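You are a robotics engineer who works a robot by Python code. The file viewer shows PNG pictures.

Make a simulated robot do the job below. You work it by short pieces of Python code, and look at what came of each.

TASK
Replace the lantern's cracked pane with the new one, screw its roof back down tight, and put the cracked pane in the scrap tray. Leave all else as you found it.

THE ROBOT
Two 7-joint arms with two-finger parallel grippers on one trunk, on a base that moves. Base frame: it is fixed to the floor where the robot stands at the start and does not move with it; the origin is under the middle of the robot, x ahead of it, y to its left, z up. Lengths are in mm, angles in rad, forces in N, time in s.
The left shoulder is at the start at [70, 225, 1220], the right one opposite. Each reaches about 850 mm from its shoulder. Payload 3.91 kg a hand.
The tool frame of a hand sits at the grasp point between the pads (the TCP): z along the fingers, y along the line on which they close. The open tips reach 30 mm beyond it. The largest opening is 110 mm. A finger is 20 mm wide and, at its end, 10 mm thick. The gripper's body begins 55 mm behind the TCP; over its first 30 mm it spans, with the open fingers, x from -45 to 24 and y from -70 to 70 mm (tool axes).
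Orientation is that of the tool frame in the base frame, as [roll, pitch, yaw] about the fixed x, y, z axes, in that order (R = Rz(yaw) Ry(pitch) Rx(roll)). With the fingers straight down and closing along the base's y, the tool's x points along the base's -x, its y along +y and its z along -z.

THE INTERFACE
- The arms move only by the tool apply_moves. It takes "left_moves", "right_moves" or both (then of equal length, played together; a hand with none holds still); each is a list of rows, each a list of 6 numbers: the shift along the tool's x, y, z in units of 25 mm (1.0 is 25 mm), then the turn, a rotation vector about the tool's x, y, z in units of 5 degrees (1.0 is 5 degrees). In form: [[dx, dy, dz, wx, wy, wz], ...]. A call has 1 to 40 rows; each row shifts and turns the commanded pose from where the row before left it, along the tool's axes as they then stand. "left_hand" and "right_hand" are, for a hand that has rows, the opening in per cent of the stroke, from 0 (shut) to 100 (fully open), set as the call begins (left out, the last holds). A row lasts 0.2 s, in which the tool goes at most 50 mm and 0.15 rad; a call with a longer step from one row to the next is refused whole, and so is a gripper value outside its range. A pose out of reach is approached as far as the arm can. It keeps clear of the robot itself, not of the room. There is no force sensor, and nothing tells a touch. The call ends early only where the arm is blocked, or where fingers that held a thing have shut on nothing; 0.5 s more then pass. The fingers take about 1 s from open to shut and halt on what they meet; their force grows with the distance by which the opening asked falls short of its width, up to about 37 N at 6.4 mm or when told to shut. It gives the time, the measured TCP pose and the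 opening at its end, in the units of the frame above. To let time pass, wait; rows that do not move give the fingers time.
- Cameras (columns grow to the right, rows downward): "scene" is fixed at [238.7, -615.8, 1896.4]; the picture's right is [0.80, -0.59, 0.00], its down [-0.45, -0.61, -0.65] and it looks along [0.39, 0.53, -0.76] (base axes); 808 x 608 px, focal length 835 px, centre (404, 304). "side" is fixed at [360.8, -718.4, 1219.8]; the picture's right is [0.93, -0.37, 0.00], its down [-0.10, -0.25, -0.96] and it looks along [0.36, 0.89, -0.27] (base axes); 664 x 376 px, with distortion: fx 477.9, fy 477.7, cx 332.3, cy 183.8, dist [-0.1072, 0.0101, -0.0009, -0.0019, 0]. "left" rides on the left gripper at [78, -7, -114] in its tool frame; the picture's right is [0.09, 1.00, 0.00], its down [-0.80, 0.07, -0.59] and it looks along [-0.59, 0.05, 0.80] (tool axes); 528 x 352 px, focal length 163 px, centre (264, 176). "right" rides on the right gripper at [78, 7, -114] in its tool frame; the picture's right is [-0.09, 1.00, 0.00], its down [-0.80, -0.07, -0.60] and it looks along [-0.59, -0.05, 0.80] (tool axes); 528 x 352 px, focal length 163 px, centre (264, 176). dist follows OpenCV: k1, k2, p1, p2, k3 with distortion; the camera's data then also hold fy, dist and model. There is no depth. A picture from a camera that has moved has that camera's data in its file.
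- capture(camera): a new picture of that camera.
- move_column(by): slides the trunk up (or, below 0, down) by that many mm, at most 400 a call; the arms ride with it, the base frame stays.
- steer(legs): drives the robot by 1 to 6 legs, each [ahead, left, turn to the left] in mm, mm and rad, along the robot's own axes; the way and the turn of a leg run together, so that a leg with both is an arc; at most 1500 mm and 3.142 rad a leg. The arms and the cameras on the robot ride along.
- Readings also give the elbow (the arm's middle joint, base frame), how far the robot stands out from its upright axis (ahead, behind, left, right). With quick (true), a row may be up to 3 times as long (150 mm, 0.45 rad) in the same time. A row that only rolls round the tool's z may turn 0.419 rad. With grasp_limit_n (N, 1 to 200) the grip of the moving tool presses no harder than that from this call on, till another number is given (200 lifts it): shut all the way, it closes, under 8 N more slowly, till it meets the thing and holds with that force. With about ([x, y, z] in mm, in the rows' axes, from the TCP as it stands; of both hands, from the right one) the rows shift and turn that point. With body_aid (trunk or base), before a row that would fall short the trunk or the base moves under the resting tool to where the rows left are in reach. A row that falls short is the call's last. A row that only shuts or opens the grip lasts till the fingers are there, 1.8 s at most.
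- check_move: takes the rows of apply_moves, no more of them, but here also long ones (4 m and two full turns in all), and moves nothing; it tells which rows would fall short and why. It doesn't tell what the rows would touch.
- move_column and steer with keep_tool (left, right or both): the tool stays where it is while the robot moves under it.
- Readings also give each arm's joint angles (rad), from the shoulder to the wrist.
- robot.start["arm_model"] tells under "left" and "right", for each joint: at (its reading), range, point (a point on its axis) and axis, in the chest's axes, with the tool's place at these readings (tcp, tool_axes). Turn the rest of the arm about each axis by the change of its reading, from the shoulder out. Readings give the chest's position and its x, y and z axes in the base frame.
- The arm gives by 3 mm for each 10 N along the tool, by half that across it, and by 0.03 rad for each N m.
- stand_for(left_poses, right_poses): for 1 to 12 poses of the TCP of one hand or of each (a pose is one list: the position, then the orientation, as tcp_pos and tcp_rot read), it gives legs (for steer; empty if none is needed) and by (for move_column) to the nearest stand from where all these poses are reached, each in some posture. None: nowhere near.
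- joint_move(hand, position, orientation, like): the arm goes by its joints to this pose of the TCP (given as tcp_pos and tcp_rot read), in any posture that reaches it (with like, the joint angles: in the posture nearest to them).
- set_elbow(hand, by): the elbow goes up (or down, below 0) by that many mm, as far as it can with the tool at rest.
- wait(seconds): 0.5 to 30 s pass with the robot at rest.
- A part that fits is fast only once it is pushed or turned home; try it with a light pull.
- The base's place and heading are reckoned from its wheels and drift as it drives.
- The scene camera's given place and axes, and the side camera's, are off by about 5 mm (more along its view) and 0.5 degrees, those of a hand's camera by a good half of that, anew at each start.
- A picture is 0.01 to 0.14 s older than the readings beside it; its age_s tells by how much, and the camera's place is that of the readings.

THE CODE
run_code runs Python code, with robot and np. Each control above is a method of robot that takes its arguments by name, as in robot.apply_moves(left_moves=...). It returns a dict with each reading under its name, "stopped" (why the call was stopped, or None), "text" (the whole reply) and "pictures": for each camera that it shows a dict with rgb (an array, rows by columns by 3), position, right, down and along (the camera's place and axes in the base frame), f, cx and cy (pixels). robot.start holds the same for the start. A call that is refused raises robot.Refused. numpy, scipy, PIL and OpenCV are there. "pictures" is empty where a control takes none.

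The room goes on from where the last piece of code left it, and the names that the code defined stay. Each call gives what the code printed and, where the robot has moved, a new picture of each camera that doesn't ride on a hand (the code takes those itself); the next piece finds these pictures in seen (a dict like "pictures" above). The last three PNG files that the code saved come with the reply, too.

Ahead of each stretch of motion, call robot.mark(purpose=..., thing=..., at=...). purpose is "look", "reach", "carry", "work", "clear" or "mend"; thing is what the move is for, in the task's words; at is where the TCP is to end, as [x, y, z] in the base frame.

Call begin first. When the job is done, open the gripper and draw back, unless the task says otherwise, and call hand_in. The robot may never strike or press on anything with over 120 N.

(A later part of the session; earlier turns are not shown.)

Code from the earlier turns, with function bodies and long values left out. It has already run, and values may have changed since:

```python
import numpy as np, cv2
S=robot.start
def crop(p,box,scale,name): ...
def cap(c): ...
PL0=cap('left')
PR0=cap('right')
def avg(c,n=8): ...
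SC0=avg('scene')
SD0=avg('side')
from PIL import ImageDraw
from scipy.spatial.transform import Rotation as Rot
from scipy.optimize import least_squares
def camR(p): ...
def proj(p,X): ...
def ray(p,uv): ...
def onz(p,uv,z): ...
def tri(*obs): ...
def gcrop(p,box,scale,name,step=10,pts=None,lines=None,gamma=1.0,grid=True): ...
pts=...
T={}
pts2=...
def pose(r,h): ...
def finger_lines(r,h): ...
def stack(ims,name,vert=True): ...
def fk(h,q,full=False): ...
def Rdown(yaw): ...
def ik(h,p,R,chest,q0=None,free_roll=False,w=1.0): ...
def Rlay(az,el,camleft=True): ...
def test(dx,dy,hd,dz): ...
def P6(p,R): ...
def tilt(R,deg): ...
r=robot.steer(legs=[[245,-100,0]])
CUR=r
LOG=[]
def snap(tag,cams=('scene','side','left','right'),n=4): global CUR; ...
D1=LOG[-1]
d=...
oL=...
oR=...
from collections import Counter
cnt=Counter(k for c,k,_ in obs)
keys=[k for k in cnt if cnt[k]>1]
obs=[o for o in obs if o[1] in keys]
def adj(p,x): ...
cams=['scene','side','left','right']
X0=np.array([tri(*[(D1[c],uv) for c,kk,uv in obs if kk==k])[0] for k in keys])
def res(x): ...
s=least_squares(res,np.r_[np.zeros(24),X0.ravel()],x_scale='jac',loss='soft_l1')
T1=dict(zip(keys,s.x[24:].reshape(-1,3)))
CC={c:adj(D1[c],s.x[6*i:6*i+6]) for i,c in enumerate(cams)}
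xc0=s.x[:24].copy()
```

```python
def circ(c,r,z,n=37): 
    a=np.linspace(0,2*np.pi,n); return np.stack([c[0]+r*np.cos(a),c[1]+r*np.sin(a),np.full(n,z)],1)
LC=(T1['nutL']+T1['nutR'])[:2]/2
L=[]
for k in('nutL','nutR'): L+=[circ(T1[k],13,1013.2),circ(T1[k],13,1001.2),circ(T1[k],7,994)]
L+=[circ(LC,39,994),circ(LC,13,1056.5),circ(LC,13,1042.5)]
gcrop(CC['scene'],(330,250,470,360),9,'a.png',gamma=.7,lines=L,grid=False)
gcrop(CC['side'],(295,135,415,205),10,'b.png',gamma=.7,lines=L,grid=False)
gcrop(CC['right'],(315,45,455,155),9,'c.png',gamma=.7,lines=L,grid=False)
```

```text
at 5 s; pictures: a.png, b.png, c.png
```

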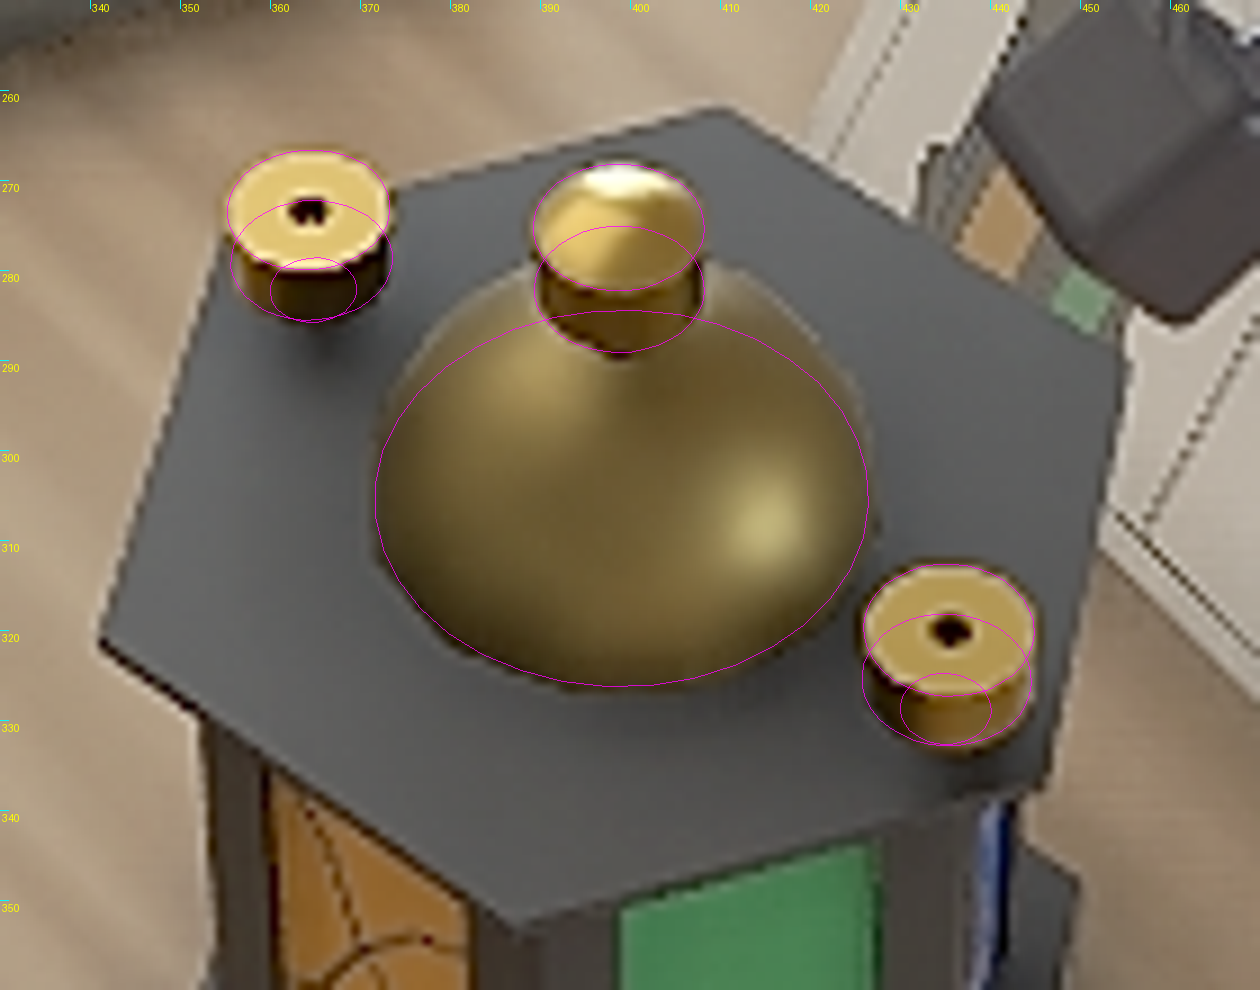

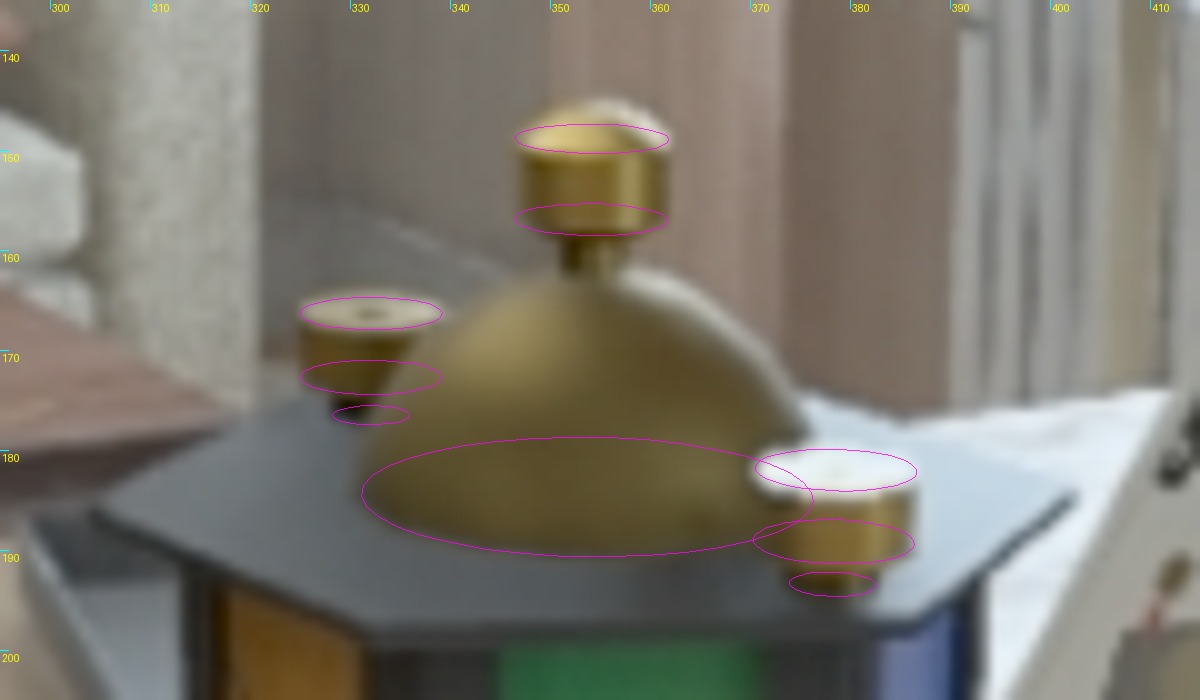

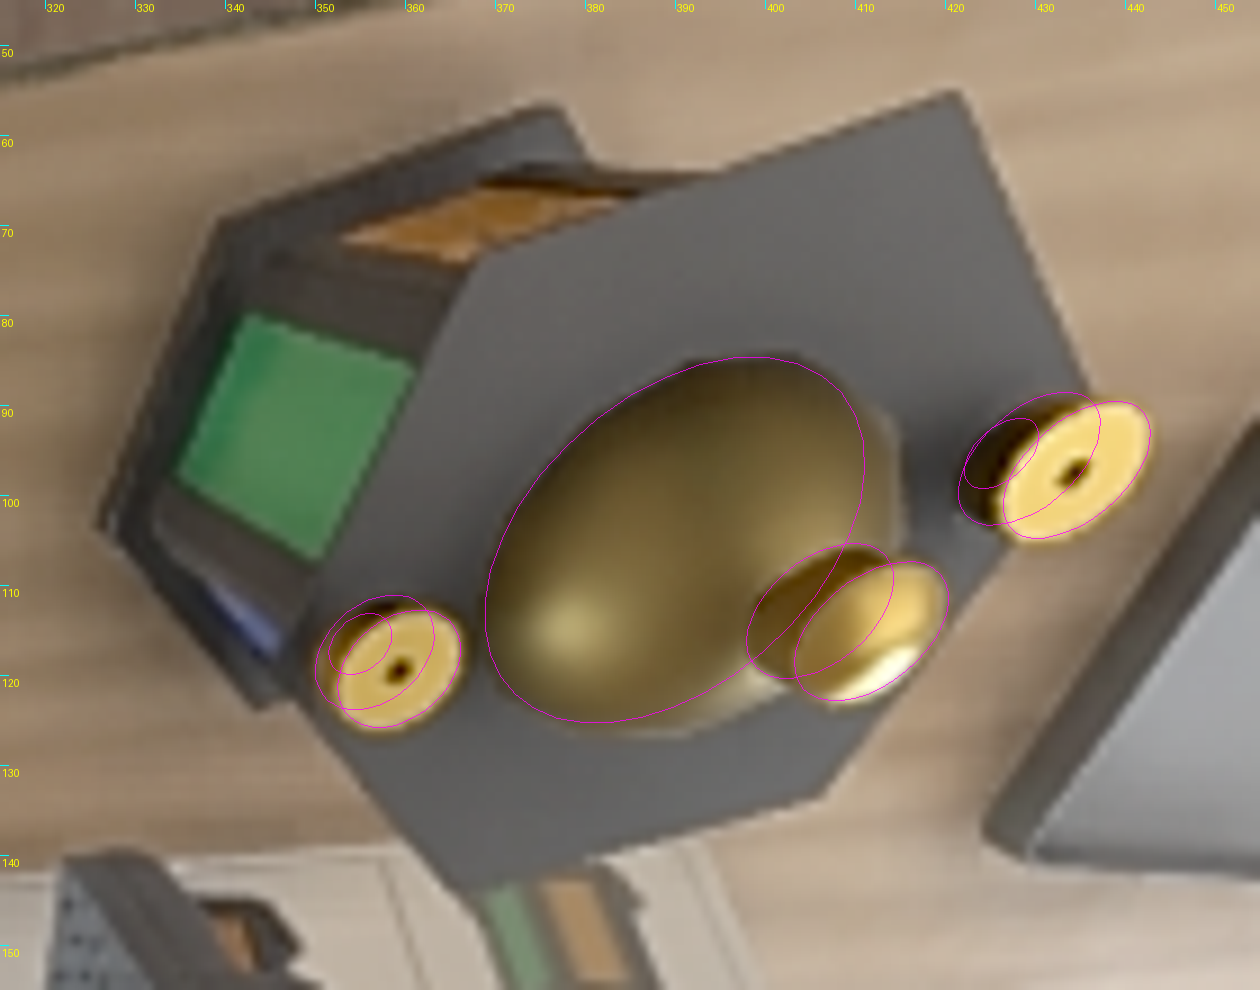

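```python
from scipy.spatial.transform import Slerp
CMD={}
for h in('left','right'):
    p,R=pose(CUR,h); CMD[h]=(p,Rdown(-0.3)@Rot.from_euler('y',0.002).as_matrix())
    print(h,Rot.from_matrix(R@CMD[h][1].T).as_rotvec()*1e3)
def yawof(R): return np.degrees(np.arctan2(-R[0,1],R[1,1]))
def rows_of(start,poses):
    p,R=start; rows=[]
    for p2,R2 in poses:
        v=np.r_[R.T@(p2-p)/25,np.degrees(Rot.from_matrix(R.T@R2).as_rotvec())/5]; v[abs(v)<1e-9]=0
        rows.append(v.tolist()); p,R=p2,R2
    return rows
def ease(n,a=0.25):
    # trapezoid speed, n steps -> fractions
    t=(np.arange(n)+.5)/n; v=np.minimum(1,np.minimum(t,1-t)/a); return np.cumsum(v)/v.sum()
HIST=[]
def play(left=None,right=None,lw=None,rw=None,check=False,quiet=False,**kw):
    global CUR
    P={'left':left,'right':right}; n=max(len(v) for v in P.values() if v); a={}
    for h,w in(('left',lw),('right',rw)):
        if P[h]:
            P[h]=list(P[h])+[P[h][-1]]*(n-len(P[h])); a[h+'_moves']=rows_of(CMD[h],P[h])
            if w is not None and not check: a[h+'_hand']=w/110*100
    if check:
        r=robot.check_move(**a); print(r['text']); return r
    r=robot.apply_moves(**a,**kw); CUR=r
    if r['stopped']: print('STOPPED',r['text'])
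    for h in P:
        if P[h]:
            CMD[h]=P[h][-1] if not r['stopped'] else pose(r,h)
            if not quiet: show(h)
    HIST.append(({k:v for k,v in r.items() if k!='pictures'},dict(CMD)))
    return r
def show(h):
    p,R=pose(CUR,h); print(f"t={CUR['time_s']} {h} p={p} yaw={yawof(R):.1f} w={CUR[h+'_width']} dp={p-CMD[h][0]} drot(mrad)={Rot.from_matrix(R@CMD[h][1].T).as_rotvec()*1e3} q={np.array(CUR[h+'_joint angles'])} chz={CUR['chest position'][2]}")
def Rz(d): return Rot.from_euler('z',d,degrees=True).as_matrix()
def seg(start,p1,R1=None,dyaw=None,n=None,via=None,vmax=35,a=0.25):
    # smooth leg; via = Bezier control points; dyaw = turn about the vertical (may exceed 180)
    p0,R0=start; R1=R0 if R1 is None else R1; C=np.array([p0]+list(via or [])+[p1],float)
    dy=0 if dyaw is None else dyaw
    rv=Rot.from_matrix(R0.T@Rz(-dy)@R1).as_rotvec()
    from scipy.special import comb
    u=np.linspace(0,1,201); m=len(C)-1
    B=sum(comb(m,i)*(u**i*(1-u)**(m-i))[:,None]*C[i] for i in range(m+1))
    sl=np.r_[0,np.cumsum(np.linalg.norm(np.diff(B,axis=0),axis=1))]
    if n is None: n=max(1,int(np.ceil(max(sl[-1]/vmax,(abs(np.radians(dy))+np.linalg.norm(rv))/0.143)/(1-a))))
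    out=[]
    for f in ease(n,a):
        p=np.array([np.interp(f*sl[-1],sl,B[:,k]) for k in range(3)]) if sl[-1]>1e-9 else C[-1]
        out.append((p,Rz(dy*f)@R0@Rot.from_rotvec(rv*f).as_matrix()))
    return out
A=seg(CMD['left'],[700,70,1140],Rdown(-170),dyaw=-169.7,a=.12)
B=seg(A[-1],[683.3,69.4,1062],Rdown(-297),dyaw=-127,via=[[683.3,69.4,1110]],a=.15)
print(len(A),len(B)); play(left=A+B[1::2],check=True)
```

```text
left [-1.59  1.01 -1.35]
right [-0.59  1.    0.64]
24 19
every row is in reach
at 5 s; pictures: scene, side
```

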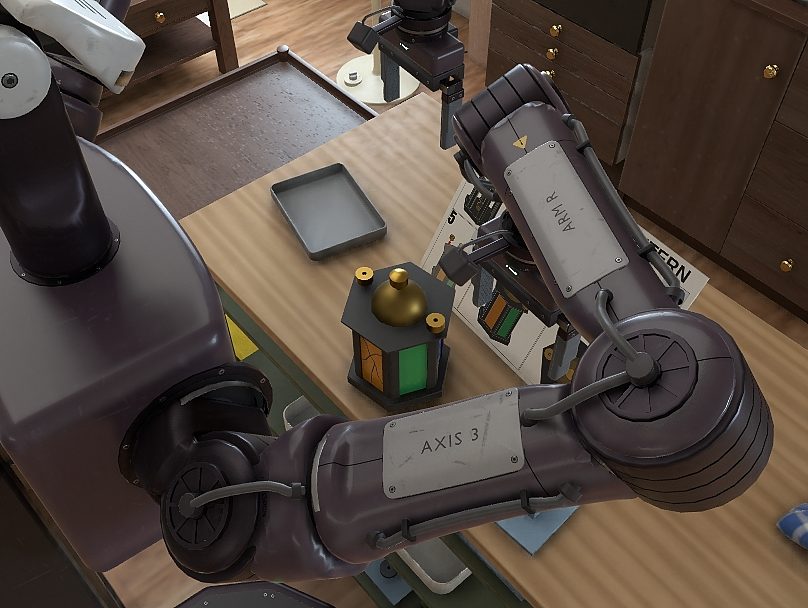

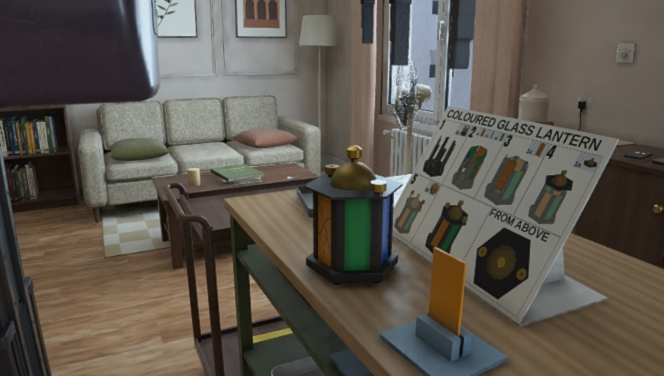

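```python
robot.mark(purpose='reach',thing='left roof nut',at=[683,69,1031])
play(left=A,lw=36); snap('L_mid')
play(left=B); d=snap('L_hover')
crop(LOG[-2]['left'],(0,0,528,230),2.5,'a.png'); crop(d['left'],(0,0,528,230),2.5,'b.png')
for d in LOG:
    p,R=pose(d['r'],'left'); c=d['left']; print(R.T@(c['position']-p),np.round(camR(c)@R,4).tolist())
for d in LOG: print(d['r']['right_tcp_pos'],d['r']['right_tcp_rot'],d['right']['position'],d['right']['along'].tolist(),d['r']['robot x, y, heading'])
```

```text
t=10.7 left p=[ 697.9   70.  1141.1] yaw=-169.8 w=35.4 dp=[-2.1  0.   1.1] drot(mrad)=[-6.14 -3.13  3.46] q=[ 2.26  0.65 -2.24  1.99 -1.15  0.4  -0.14] chz=1350.5
t=14.8 left p=[ 682.1   69.8 1063.6] yaw=63.0 w=35.4 dp=[-1.2  0.4  1.6] drot(mrad)=[ 2.94 -0.83  0.04] q=[ 2.05  0.66 -2.23  2.01 -1.1   0.19 -2.34] chz=1349.5
[  78.81   -6.08 -115.92] [[0.0875, 0.9962, 0.0011], [-0.8015, 0.071, -0.5938], [-0.5916, 0.051, 0.8046]]
[  78.29   -8.2  -114.75] [[0.0866, 0.9962, -0.0022], [-0.8016, 0.0684, -0.5939], [-0.5915, 0.0531, 0.8046]]
[  76.82   -7.   -116.  ] [[0.0889, 0.996, 0.002], [-0.8004, 0.0726, -0.595], [-0.5928, 0.0513, 0.8037]]
[  81.28   -5.38 -114.75] [[0.0883, 0.9961, -0.0013], [-0.8004, 0.0702, -0.5953], [-0.5929, 0.0536, 0.8035]]
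[419.7, -142.7, 1101.6] [-3.142, -0.001, 3.141] [ 340.1 -136.9 1214.9] [0.5909, -0.0547, -0.8049] [1.0, -0.3, 0.0]
[670.3, -247.7, 1231.0] [-3.141, -0.003, 3.137] [ 591.7 -240.8 1344.2] [0.59, -0.0564, -0.8055] [247.8, -99.9, -0.006]
[669.5, -246.3, 1230.9] [-3.141, -0.001, 3.137] [ 591.3 -240.5 1344.4] [0.5906, -0.0555, -0.805] [247.8, -99.9, -0.006]
[669.6, -246.4, 1230.9] [-3.141, -0.001, 3.137] [ 591.4 -240.5 1344.4] [0.5905, -0.0555, -0.8051] [247.8, -99.9, -0.006]
at 15 s; pictures: scene, side, a.png, b.png
```

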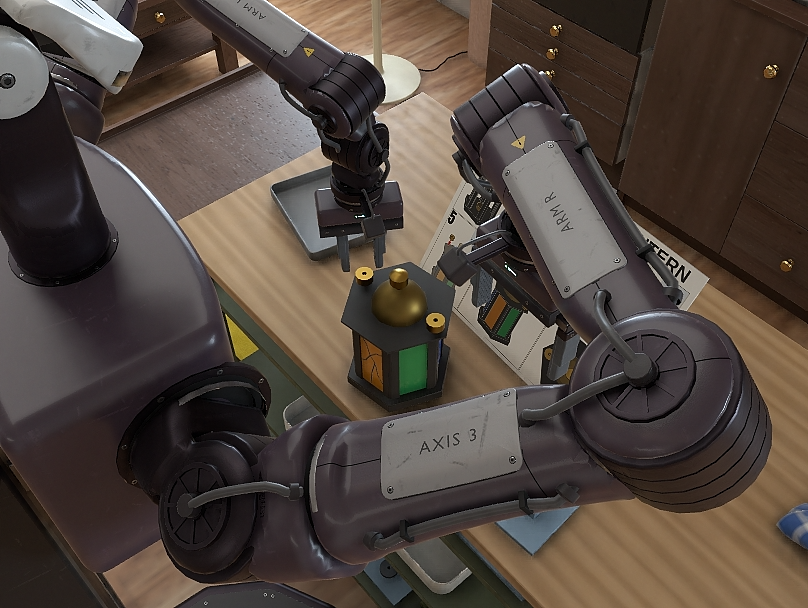

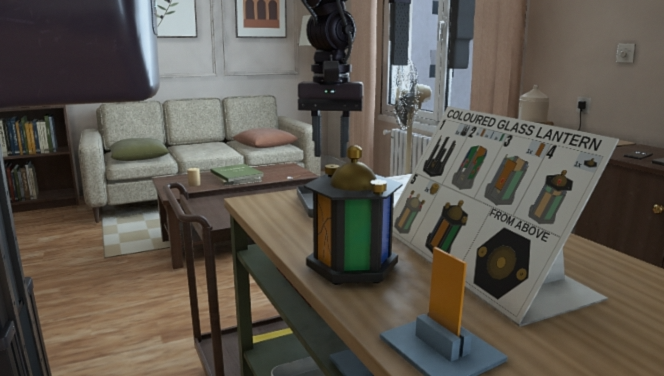

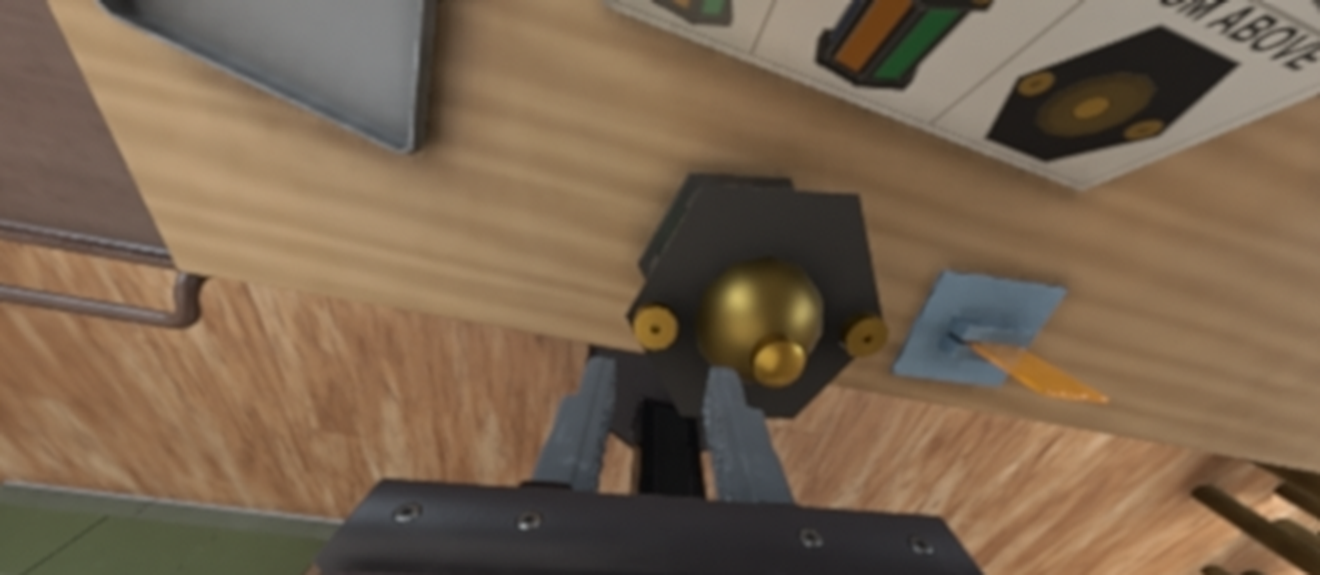

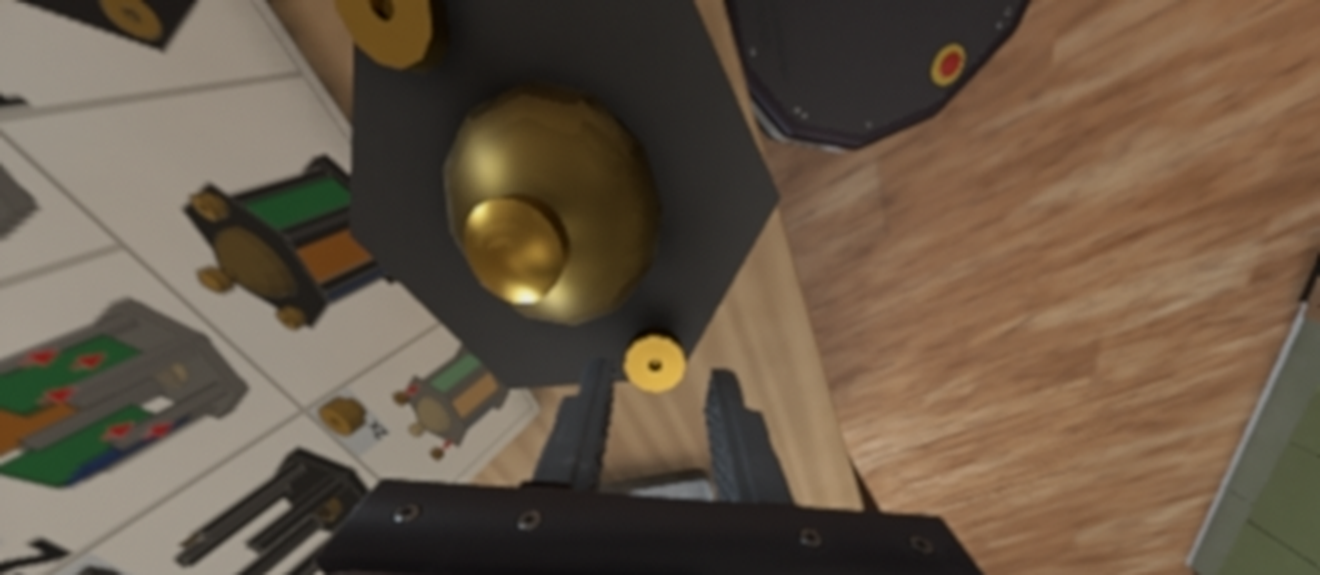

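```python
D=LOG[-1]
def wc(d,c): return adj(d[c],xc0[6*cams.index(c):6*cams.index(c)+6])
FL=finger_lines(D['r'],'left')
gcrop(wc(D,'scene'),(320,215,410,295),12,'a.png',gamma=.6,lines=FL,grid=False)
gcrop(wc(D,'side'),(290,100,380,185),12,'b.png',gamma=.6,lines=FL,grid=False)
gcrop(D['left'],(205,120,325,205),10,'c.png',gamma=.6,lines=FL+L,grid=False)
```

```text
at 15 s; pictures: a.png, b.png, c.png
```

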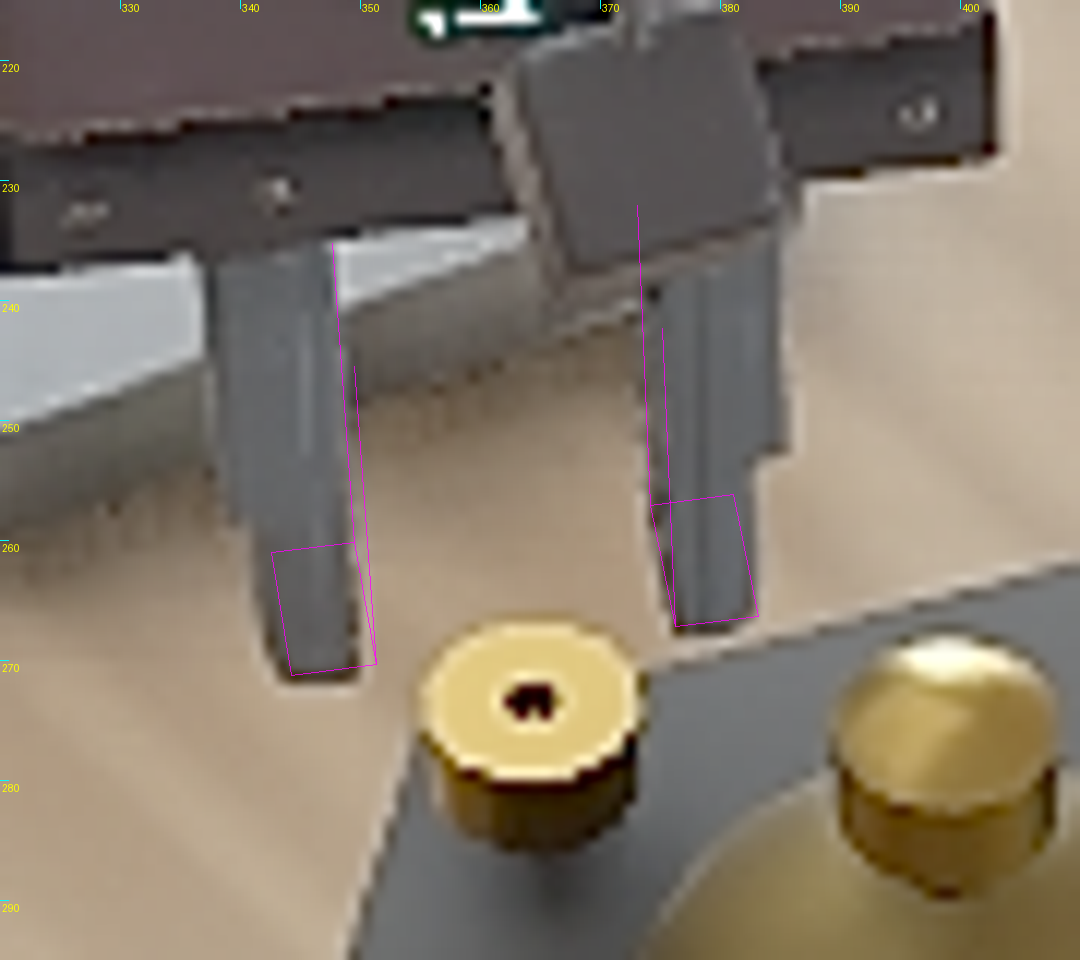

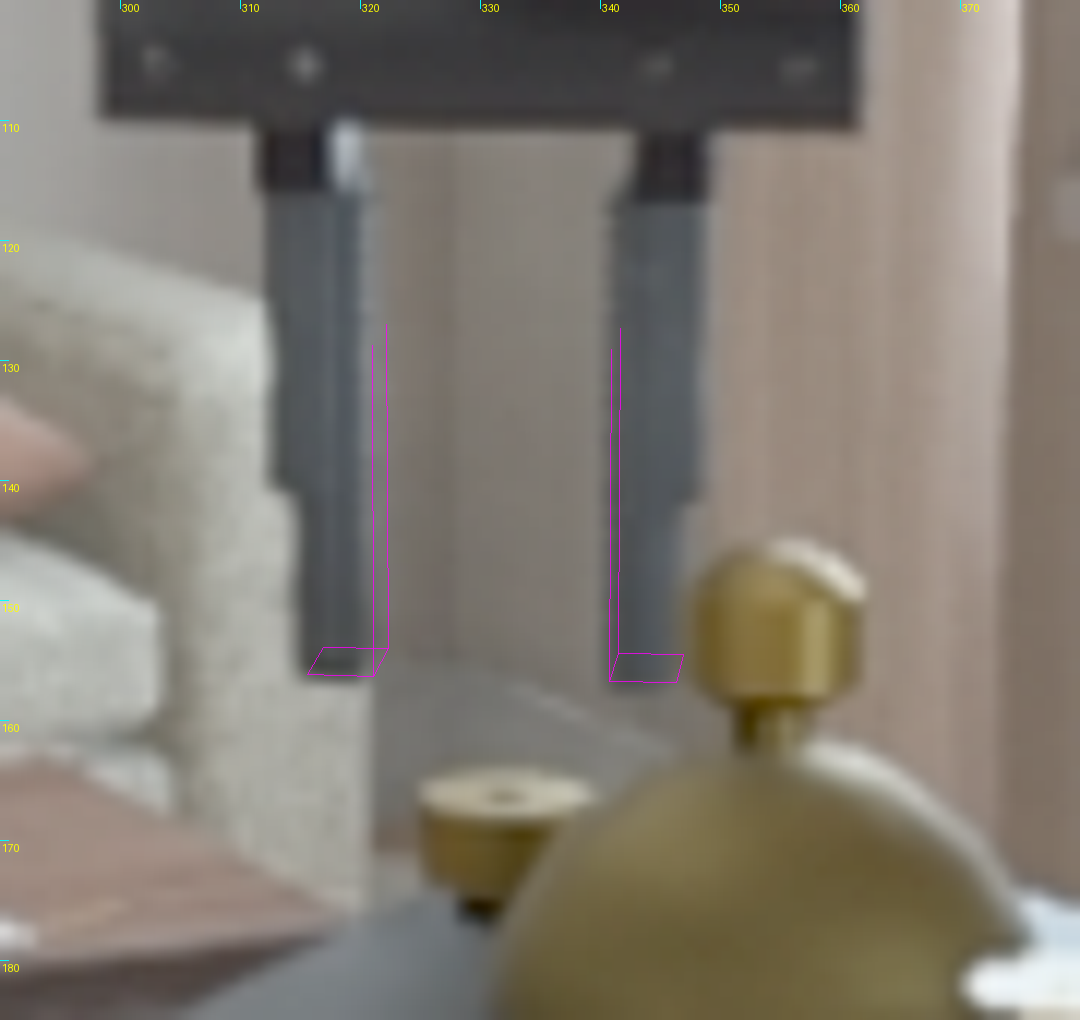

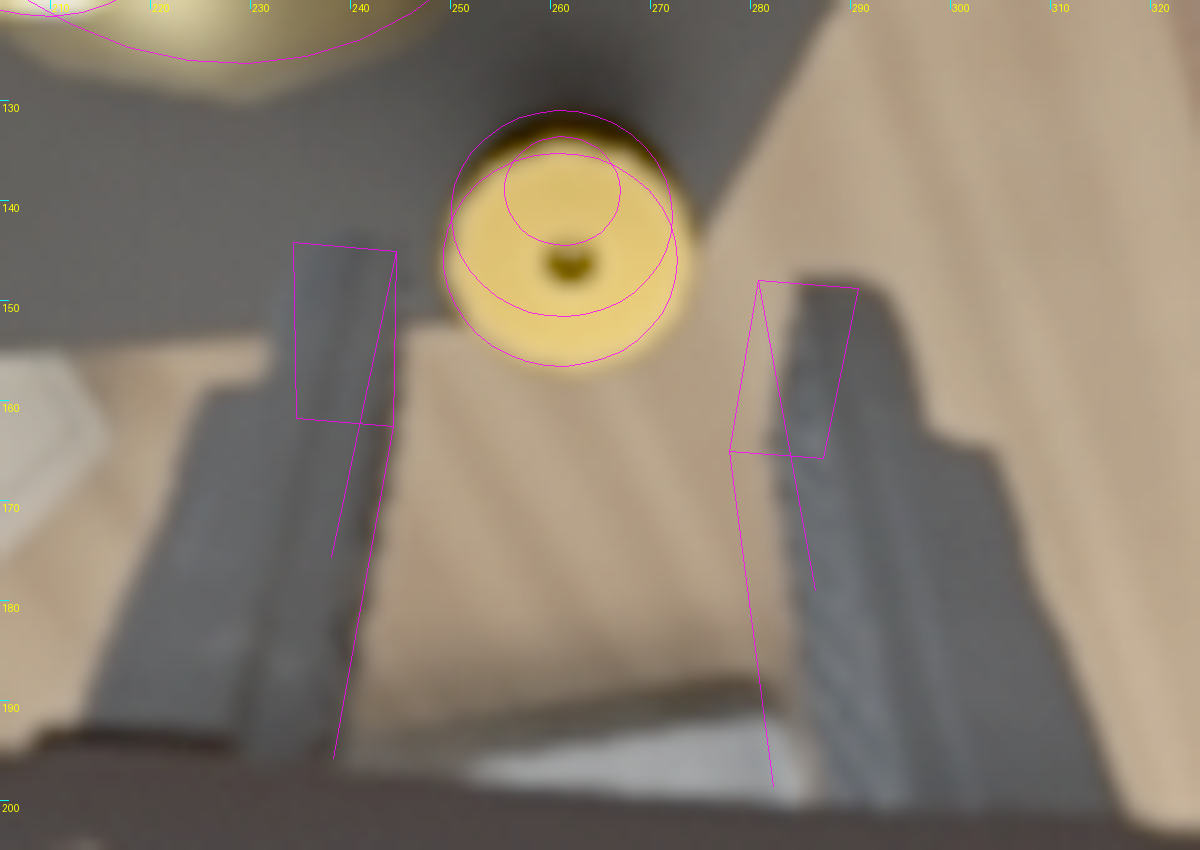

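```python
from scipy.spatial import ConvexHull, cKDTree
from scipy.ndimage import map_coordinates
import time
PV={}; PRI={}
def par(n,v,s,force=False):
    if n in PV and not force: return
    PV[n]=np.atleast_1d(np.array(v,float)).copy(); PRI[n]=(PV[n].copy(),np.ones(len(PV[n]))*np.array(s,float))
def rv(x): return cv2.Rodrigues(np.array(x,float)*1e-3)[0]   # mrad
class Trk(dict):
    def __getitem__(s,k): s.used.add(k); return dict.__getitem__(s,k)
# primitives: (name, vertices for hull, list of polylines(with n samples))
def lin(a,b,n): t=((np.arange(n)+.5)/n*.8+.1)[:,None]; return a+(b-a)*t, np.tile(b-a,(n,1))
def prism(name,poly,z0,z1,p,R,n=6,nv=4,use=True):
    poly=np.array(poly,float); m=len(poly)
    A=np.c_[poly,np.full(m,z0)]@R.T+p; B=np.c_[poly,np.full(m,z1)]@R.T+p
    V=np.r_[A,B]
    if not use: return (name,V,np.zeros((0,3)),np.zeros((0,3)),np.zeros(0,int))
    a=np.r_[A,B]; b=np.r_[np.roll(A,-1,0),np.roll(B,-1,0)]
    t=((np.arange(n)+.5)/n*.85+.075)[None,:,None]; tv=((np.arange(nv)+.5)/max(nv,1)*.85+.075)[None,:,None]
    X=np.r_[(a[:,None]+(b-a)[:,None]*t).reshape(-1,3),(A[:,None]+(B-A)[:,None]*tv).reshape(-1,3)]
    Tn=np.r_[np.repeat((b-a)/n,n,0),np.repeat((B-A)/max(nv,1),nv,0)]
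    return (name,V,X,Tn,np.r_[np.repeat(np.arange(2*m),n),np.repeat(2*m+np.arange(m),nv)])
def box(name,x0,x1,y0,y1,z0,z1,p,R,**k): return prism(name,[[x0,y0],[x1,y0],[x1,y1],[x0,y1]],z0,z1,p,R,**k)
_a=np.arange(24)*np.pi/12; _c=np.c_[np.cos(_a),np.sin(_a),0*_a]; _t=np.c_[-np.sin(_a),np.cos(_a),0*_a]
def cyl(name,r,z0,z1,p,R,eye,nv=4):
    A=(_c*r+[0,0,z0])@R.T+p; B=(_c*r+[0,0,z1])@R.T+p
    e=R.T@(eye-p); a0=np.arctan2(e[1],e[0]); da=np.arccos(min(1,r/max(1e-6,np.hypot(e[0],e[1]))))
    zz=z0+(z1-z0)*((np.arange(nv)+.5)/nv*.7+.15)
    Sx=np.array([[r*np.cos(a),r*np.sin(a),z] for a in(a0-da,a0+da) for z in zz])@R.T+p
    tt=_t@R.T*r*.26
    return (name,np.r_[A,B],np.r_[A,B,Sx],np.r_[tt,tt,np.tile(R[:,2]*(z1-z0)/nv,(2*nv,1))],np.r_[[0]*24,[1]*24,[2]*nv,[3]*nv])
_dome=np.concatenate([_c*40*np.cos(e)+[0,0,39*np.sin(e)] for e in np.radians([0,22,45,67,85])])
def hexa(r): a=np.radians(30+60*np.arange(6)); return np.c_[r*np.cos(a),r*np.sin(a)]
def fr4(v): c,s=np.cos(np.radians(v[3])),np.sin(np.radians(v[3])); return v[:3],np.array([[c,-s,0],[s,c,0],[0,0,1]])
def handpose(P,d,h):
    p,R=pose0(d,h); x=P[f"h_{d['tag']}_{h}"]; return p+x[:3], rv(x[3:])@R
def pose0(d,h):
    k='_p'+h
    if k not in d: d[k]=pose(d['r'],h)
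    return d[k]
MNT={}
for h in('left','right'):
    ps=[];Ms=[]
    for d in (LOG if h=='left' else LOG[:3]):
        p,R=pose(d['r'],h); ps.append(R.T@(d[h]['position']-p)); Ms.append(camR(d[h])@R)
    U,_,V=np.linalg.svd(np.mean(Ms,0)); MNT[h]=(np.mean(ps,0),U@V)
    par('c_'+h,np.zeros(6),[2.5]*3+[6]*3)
for c in('scene','side'):
    x=xc0[6*cams.index(c):][:6]; par('c_'+c,np.r_[x[:3],x[3:]*1e3],[7]*3+[10]*3)
for c in cams: par('b_'+c,0,.3)
FIXR={c:camR(D1[c]) for c in('scene','side')}
def camof(P,d,c):
    q=dict(d[c]); x=P['c_'+c]
    if c in MNT:
        p,R=handpose(P,d,c); q['position']=p+R@(MNT[c][0]+x[:3]); M=MNT[c][1]@rv(x[3:]).T@R.T
    else: q['position']=d[c]['position']+x[:3]; M=FIXR[c]@rv(x[3:]).T
    q['right'],q['down'],q['along']=M; return q
par('fing',[1.2,10.5,14,9.5,10.5,30,3],[1,1,1.5,1,1,.3,2]); par('rail',[23,53,-55],[2,3,2])
par('lan0',[697.4,4.6,994,12.3],[5,5,5,2]); par('dims',[66.3,86,19.2,13,13,12.7,48.5,62.5],[1,1,1.5,.5,1.5,1,2,2]); par('base',[85,-133,-147],[2,3,3])
par('stand',[702,-272.5,843.5,7.8],[4,4,4,2]); par('standd',[54.8,64.8],2); par('new0',[702.2,-272.2,973.5,7.8],[4,4,4,2]); par('paned',[2,28,130],[.5,1,2])
par('tbl',[551.8,509.6,839,4.3],[6,6,4,1]); par('card',[837,-273,841,987,1104,151,0.],[4,4,4,5,5,5,1])
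def m_hand(P,d,h):
    p,R=handpose(P,d,h); w=d['r'][h+'_width']/2; g,t1,t2,a1,a2,z0,z1=P['fing']; o=[]
    for s in(1,-1):
        o.append(box('f'+h,-a1,a1,s*(w+g),s*(w+t1),z1-1,z0,p,R,n=2,nv=6)); o.append(box('f'+h,-a2,a2,s*(w+g),s*(w+t2),-56,z1,p,R,n=2,nv=10))
    x,y,z=P['rail']; o.append(box('rail'+h,-x,x,-y,y,-80,z,p,R,n=8,nv=3)); o.append(box('body',-45,22,-56,56,-200,-73,p,R,use=False)); o.append(box('cam',62,100,-22,22,-150,-118,p,R,use=False))
    return o
def m_nut(P,p,R,eye,name):  # p: centre of top face, R z up
    r,hh=P['dims'][3:5]; return [cyl(name,r,-hh,0,p,R,eye),cyl(name+'c',7.3,-P['dims'][2],-hh+.5,p,R,eye,nv=2)]
def m_roof(P,p,R,eye):
    D_=P['dims']
    return [prism('roof',hexa(D_[1]),-3,0,p,R,n=14,nv=0),('dome',_dome@R.T+p,np.zeros((0,3)),np.zeros((0,3)),np.zeros(0,int)),cyl('knob',D_[5],D_[6],D_[7],p,R,eye),
            ('cap',np.r_[_c*D_[5]+[0,0,D_[7]-2],_c*(D_[5]+.3)+[0,0,D_[7]],_c*7+[0,0,D_[7]+5]]@R.T+p,np.zeros((0,3)),np.zeros((0,3)),np.zeros(0,int))]
def m_static(P):
    o=[]; p,R=fr4(P['stand']); a,b=P['standd']; o.append(box('stand',-a,a,-b,b,-5,0,p,R,n=10,nv=0)); o.append(box('blk',-17,17,-35,35,0,31,p,R,use=False))
    p,R=fr4(P['tbl']); X,Tn=lin(p,p+R@[600,0,0],16); o.append(('tbl',None,X,Tn/16,np.zeros(16,int)))
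    x0,y0,z0,x1,z1,y1,yw=P['card']; V=np.array([[x0,y0,z0],[x0,y1,z0],[x1,y1,z1],[x1,y0,z1]]); V=(V-V[0])@Rz(yw).T+V[0]
    E=[lin(V[i],V[(i+1)%4],10) for i in range(4)]; o.append(('card',None,np.concatenate([e[0] for e in E]),np.concatenate([e[1]/10 for e in E]),np.repeat(np.arange(4),10)))
    return o
def m_body(P,st,eye):
    p,R=fr4(P[st['lan']]); b=P['base']
    return [prism('base',hexa(b[0]),b[2],b[1],p,R,n=8,nv=2),prism('walls',hexa(73),b[1],-2,p,R,use=False)]
def model(P,d,c,eye):
    st=d['st']; o=m_static(P)+m_body(P,st,eye)
    for h in st.get('hands',('left','right')):
        if c in('scene','side',h): o+=m_hand(P,d,h)
    p,R=fr4(P[st['lan']]); D_=P['dims']
    if st.get('roof',1): o+=m_roof(P,p,R,eye)
    for k,s in(('nutL',1),('nutR',-1)):
        if st.get(k,1): o+=m_nut(P,p+R@[0,s*D_[0],D_[2]],R,eye,k)
    if st.get('new',1): pp,RR=fr4(P['new0']); a,b,hh=P['paned']; o.append(box('new',-a,a,-b,b,-hh,0,pp,RR,n=4,nv=10))
    for f in st.get('extra',[]): o+=f(P,d,eye)
    return o
def visible(o,X,eye,shrink=.25):
    vis=np.ones(len(X),bool); Dv=eye-X
    for ob in o:
        if ob[1] is None: continue
        E=np.unique(ConvexHull(ob[1]).equations.round(5),axis=0); n=E[:,:3]; off=E[:,3]+shrink
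        if (n@eye+off<0).all(): continue
        a=X@n.T+off; b=Dv@n.T; b[abs(b)<1e-12]=1e-12; t=-a/b
        t0=np.maximum(np.where(b<0,t,-np.inf).max(1),0); t1=np.minimum(np.where(b>0,t,np.inf).min(1),1)
        vis&=~(t0<t1)
    return vis
def measure(d,c,rng=1.5,near=2.2,thr=4):
    q=camof(PV,d,c); eye=q['position']; o=model(PV,d,c,eye)
    X=np.concatenate([x[2] for x in o]); Tn=np.concatenate([x[3] for x in o]); eid=np.concatenate([x[4]+100*i for i,x in enumerate(o)]); nm=np.concatenate([[x[0]]*len(x[2]) for x in o])
    ok=visible(o,X,eye)&((X-eye)@q['along']>20)
    if 'dist' in q: ok&=((X-eye)@q['along'])/np.linalg.norm(X-eye,axis=1)>.7
    uv=proj(q,X); t=(proj(q,X+Tn*.01)-uv)*100; tl=np.linalg.norm(t,axis=1); tu=t/(tl[:,None]+1e-9); nn=np.c_[-tu[:,1],tu[:,0]]
    Hh,W=q['rgb'].shape[:2]; ok&=(uv[:,0]>4)&(uv[:,0]<W-4)&(uv[:,1]>4)&(uv[:,1]<Hh-4)&(tl>.4)
    I=np.where(ok)[0]; dv=uv[I][None]-uv[I][:,None]
    dn=np.einsum('ijk,ik->ij',dv,nn[I]); dt=np.einsum('ijk,ik->ij',dv,tu[I])
    close=(abs(dn)<near)&(abs(dn)>.6)&(abs(dt)<tl[I][None]*.7+.3)&(eid[I][None]!=eid[I][:,None])&(abs(tu[I]@tu[I].T)>.7)
    I=I[~close.any(1)]
    I=I[~np.isin(nm[I],d['st'].get('skip',{}).get(c,[]))]
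    if '_f' not in d[c]: d[c]['_f']=d[c]['rgb'].astype(np.float32)
    img=d[c]['_f']; s=np.arange(-rng-.7,rng+.71,.1); pp=uv[I][:,None]+nn[I][:,None]*s[None,:,None]-.5
    pr=np.stack([map_coordinates(img[...,k],[pp[...,1],pp[...,0]],order=3,mode='nearest') for k in range(3)],-1)
    g=pr[:,14:]-pr[:,:-14]; gm=np.linalg.norm(g,axis=2)/1.73; j=gm.argmax(1); ar=np.arange(len(I))
    good=(j>0)&(j<gm.shape[1]-1)&(gm[ar,j]>thr)
    m=uv[I]+nn[I]*s[7:-7][j][:,None]; sg=np.sign(g[ar,j]@[.3,.55,.15]); sig=np.hypot(.35,4/gm[ar,j].clip(1))
    sig=sig*np.where(np.isin(nm[I],['card','tbl']),2,1)
    return dict(I=I[good],m=m[good],n=nn[I][good],sg=sg[good],sig=sig[good],nm=nm[I][good])
def vres(P,d,c,M):
    q=camof(P,d,c); X=np.concatenate([x[2] for x in model(P,d,c,q['position'])])[M['I']]
    return (((M['m']-proj(q,X))*M['n']).sum(1)+P['b_'+c][0]*M['sg'])/M['sig']
def reg(d,st):
    d['st']=st
    for h in('left','right'): par(f"h_{d['tag']}_{h}",np.zeros(6),[1]*3+[2]*3)
def fit(views,free=None,rngs=(3,2,1.5,1.2,1.2),verbose=True,links=()):
    names=[n for n in PV if free is None or n in free]; off={}; k=0
    for n in names: off[n]=k; k+=len(PV[n])
    for rng in rngs:
        Hs=np.zeros((k,k)); gv=np.zeros(k); rep=[]
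        for n in names:
            sl=slice(off[n],off[n]+len(PV[n])); Hs[sl,sl]+=np.diag(1/PRI[n][1]**2); gv[sl]+=(PV[n]-PRI[n][0])/PRI[n][1]**2
        for d,c in views:
            M=measure(d,c,rng); d[c]['_M']=M
            if len(M['I'])==0: continue
            P=Trk(PV); P.used=set(); r0=vres(P,d,c,M); cols=[];J=[]
            for n in P.used:
                if n not in off: continue
                for i in range(len(PV[n])):
                    Q=dict(PV); Q[n]=PV[n].copy(); Q[n][i]+=.01; J.append((vres(Q,d,c,M)-r0)/.01); cols.append(off[n]+i)
            rep.append(f"{d['tag']}/{c}:{len(r0)}:{np.median(abs(r0*M['sig'])):.2f}")
            if not cols: continue
            J=np.array(J).T; w=1/(1+(r0/(1.2*rng))**2)
            Hs[np.ix_(cols,cols)]+=J.T@(J*w[:,None]); gv[cols]+=J.T@(w*r0)
        dx=-np.linalg.solve(Hs,gv)
        for n in names: PV[n]=PV[n]+dx[off[n]:off[n]+len(PV[n])]
    sd=np.sqrt(np.diag(np.linalg.inv(Hs)))
    if verbose: print(' '.join(rep))
    return {n:sd[off[n]:off[n]+len(PV[n])] for n in names}
def over(d,c,bx,sc,name=None,gamma=.6,meas=True):
    q=camof(PV,d,c); o=model(PV,d,c,q['position']); X=np.concatenate([x[2] for x in o]); Tn=np.concatenate([x[3] for x in o])
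    v=visible(o,X,q['position'])&((X-q['position'])@q['along']>20)
    im=gcrop(q,bx,sc,None,gamma=gamma,grid=False,lines=[np.array([x-t*.3,x+t*.3]) for x,t in zip(X[v],Tn[v])]); dr=ImageDraw.Draw(im)
    if meas and '_M' in d[c]:
        for u in (d[c]['_M']['m']-bx[:2])*sc: dr.ellipse([u[0]-1.5,u[1]-1.5,u[0]+1.5,u[1]+1.5],fill=(0,255,0))
    if name: im.save(name)
    return im
for d in LOG[1:]: reg(d,{'lan':'lan0','skip':{'scene':['stand','new','card','railright','fright']}})
reg(LOG[0],{'lan':'lan0','hands':()})
VIEWS=[(LOG[0],'scene')]+[(LOG[1],c) for c in cams]+[(d,c) for d in LOG[2:4] for c in('scene','side','left')]
t0=time.time(); sd=fit(VIEWS,rngs=(3.5,3,2,1.5,1.2,1.2)); print(time.time()-t0)
for n in PV: print(n,PV[n],sd[n])
over(D,'scene',(310,195,470,420),5,'a.png'); over(D,'side',(280,80,420,290),5,'b.png'); over(D,'left',(120,0,340,210),5,'c.png')
```

```text
start/scene:305:0.11 stand/scene:345:0.19 stand/side:400:0.17 stand/left:357:0.15 stand/right:447:0.17 L_mid/scene:305:0.19 L_mid/side:465:0.17 L_mid/left:314:0.15 L_hover/scene:273:0.19 L_hover/side:426:0.17 L_hover/left:186:0.15
9.515608072280884
c_left [ 0.11 -0.43 -0.79  3.16 -0.48 -2.9 ] [0.13 0.11 0.13 0.65 0.88 0.77]
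c_right [ 0.34  1.28 -3.92  2.29 -2.32  1.57] [0.15 0.17 0.17 0.89 1.21 0.98]
c_scene [ 7.07 -1.11  3.46 -4.18  3.84 -2.71] [1.13 0.95 1.05 0.56 0.52 1.09]
c_side [ 5.04  0.5  -1.19 -3.25 -1.57 -1.02] [1.05 0.87 0.62 0.56 0.56 1.08]
b_scene [0.1] [0.02]
b_side [0.08] [0.02]
b_left [0.35] [0.02]
b_right [0.13] [0.02]
fing [ 0.7  10.75 14.94  9.52  9.85 28.44 -0.49] [0.05 0.07 0.06 0.05 0.04 0.16 0.17]
rail [ 22.95  55.17 -57.29] [0.1  0.1  0.12]
lan0 [697.89   4.46 996.42  12.57] [0.43 0.46 0.51 0.06]
dims [66.2  86.6  19.21 12.8  13.06 12.92 48.82 62.37] [0.09 0.11 0.09 0.03 0.11 0.04 0.15 0.13]
base [  83.75 -133.96 -150.86] [0.13 0.22 0.26]
stand [ 703.04 -272.93  847.44    7.96] [0.5  0.54 0.67 0.13]
standd [54.68 65.27] [0.11 0.13]
new0 [ 702.63 -272.62  977.81    8.16] [0.5  0.53 0.54 0.39]
paned [  1.75  27.68 130.  ] [0.14 0.12 2.  ]
tbl [551.42 514.39 838.49   4.51] [5.98 1.43 1.07 0.13]
card [ 837.54 -273.04  844.84  989.15 1105.72  149.61    0.15] [0.6  0.61 0.77 0.74 0.53 0.75 0.1 ]
h_stand_left [ 1.07  0.53 -0.15  2.05 -0.93  1.15] [0.47 0.5  0.44 0.82 1.01 1.01]
h_stand_right [-0.85 -0.26  0.28 -1.01  1.38 -2.2 ] [0.48 0.52 0.42 0.98 1.26 1.14]
h_L_mid_left [ 0.44  0.7  -0.23 -1.92  3.82  0.63] [0.44 0.49 0.42 0.9  1.   1.08]
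h_L_mid_right [ 0.25 -0.39  0.35 -0.1   2.16  0.09] [0.58 0.77 0.43 1.32 1.7  1.34]
h_L_hover_left [-1.26 -0.29 -1.69  1.82 -0.07  0.32] [0.44 0.47 0.44 1.16 0.95 1.28]
h_L_hover_right [ 0.1  -0.35  0.37  0.08  2.27 -0.11] [0.58 0.77 0.43 1.33 1.7  1.34]
h_start_left [0. 0. 0. 0. 0. 0.] [1. 1. 1. 2. 2. 2.]
h_start_right [0. 0. 0. 0. 0. 0.] [1. 1. 1. 2. 2. 2.]
at 15 s; pictures: a.png, b.png, c.png
```

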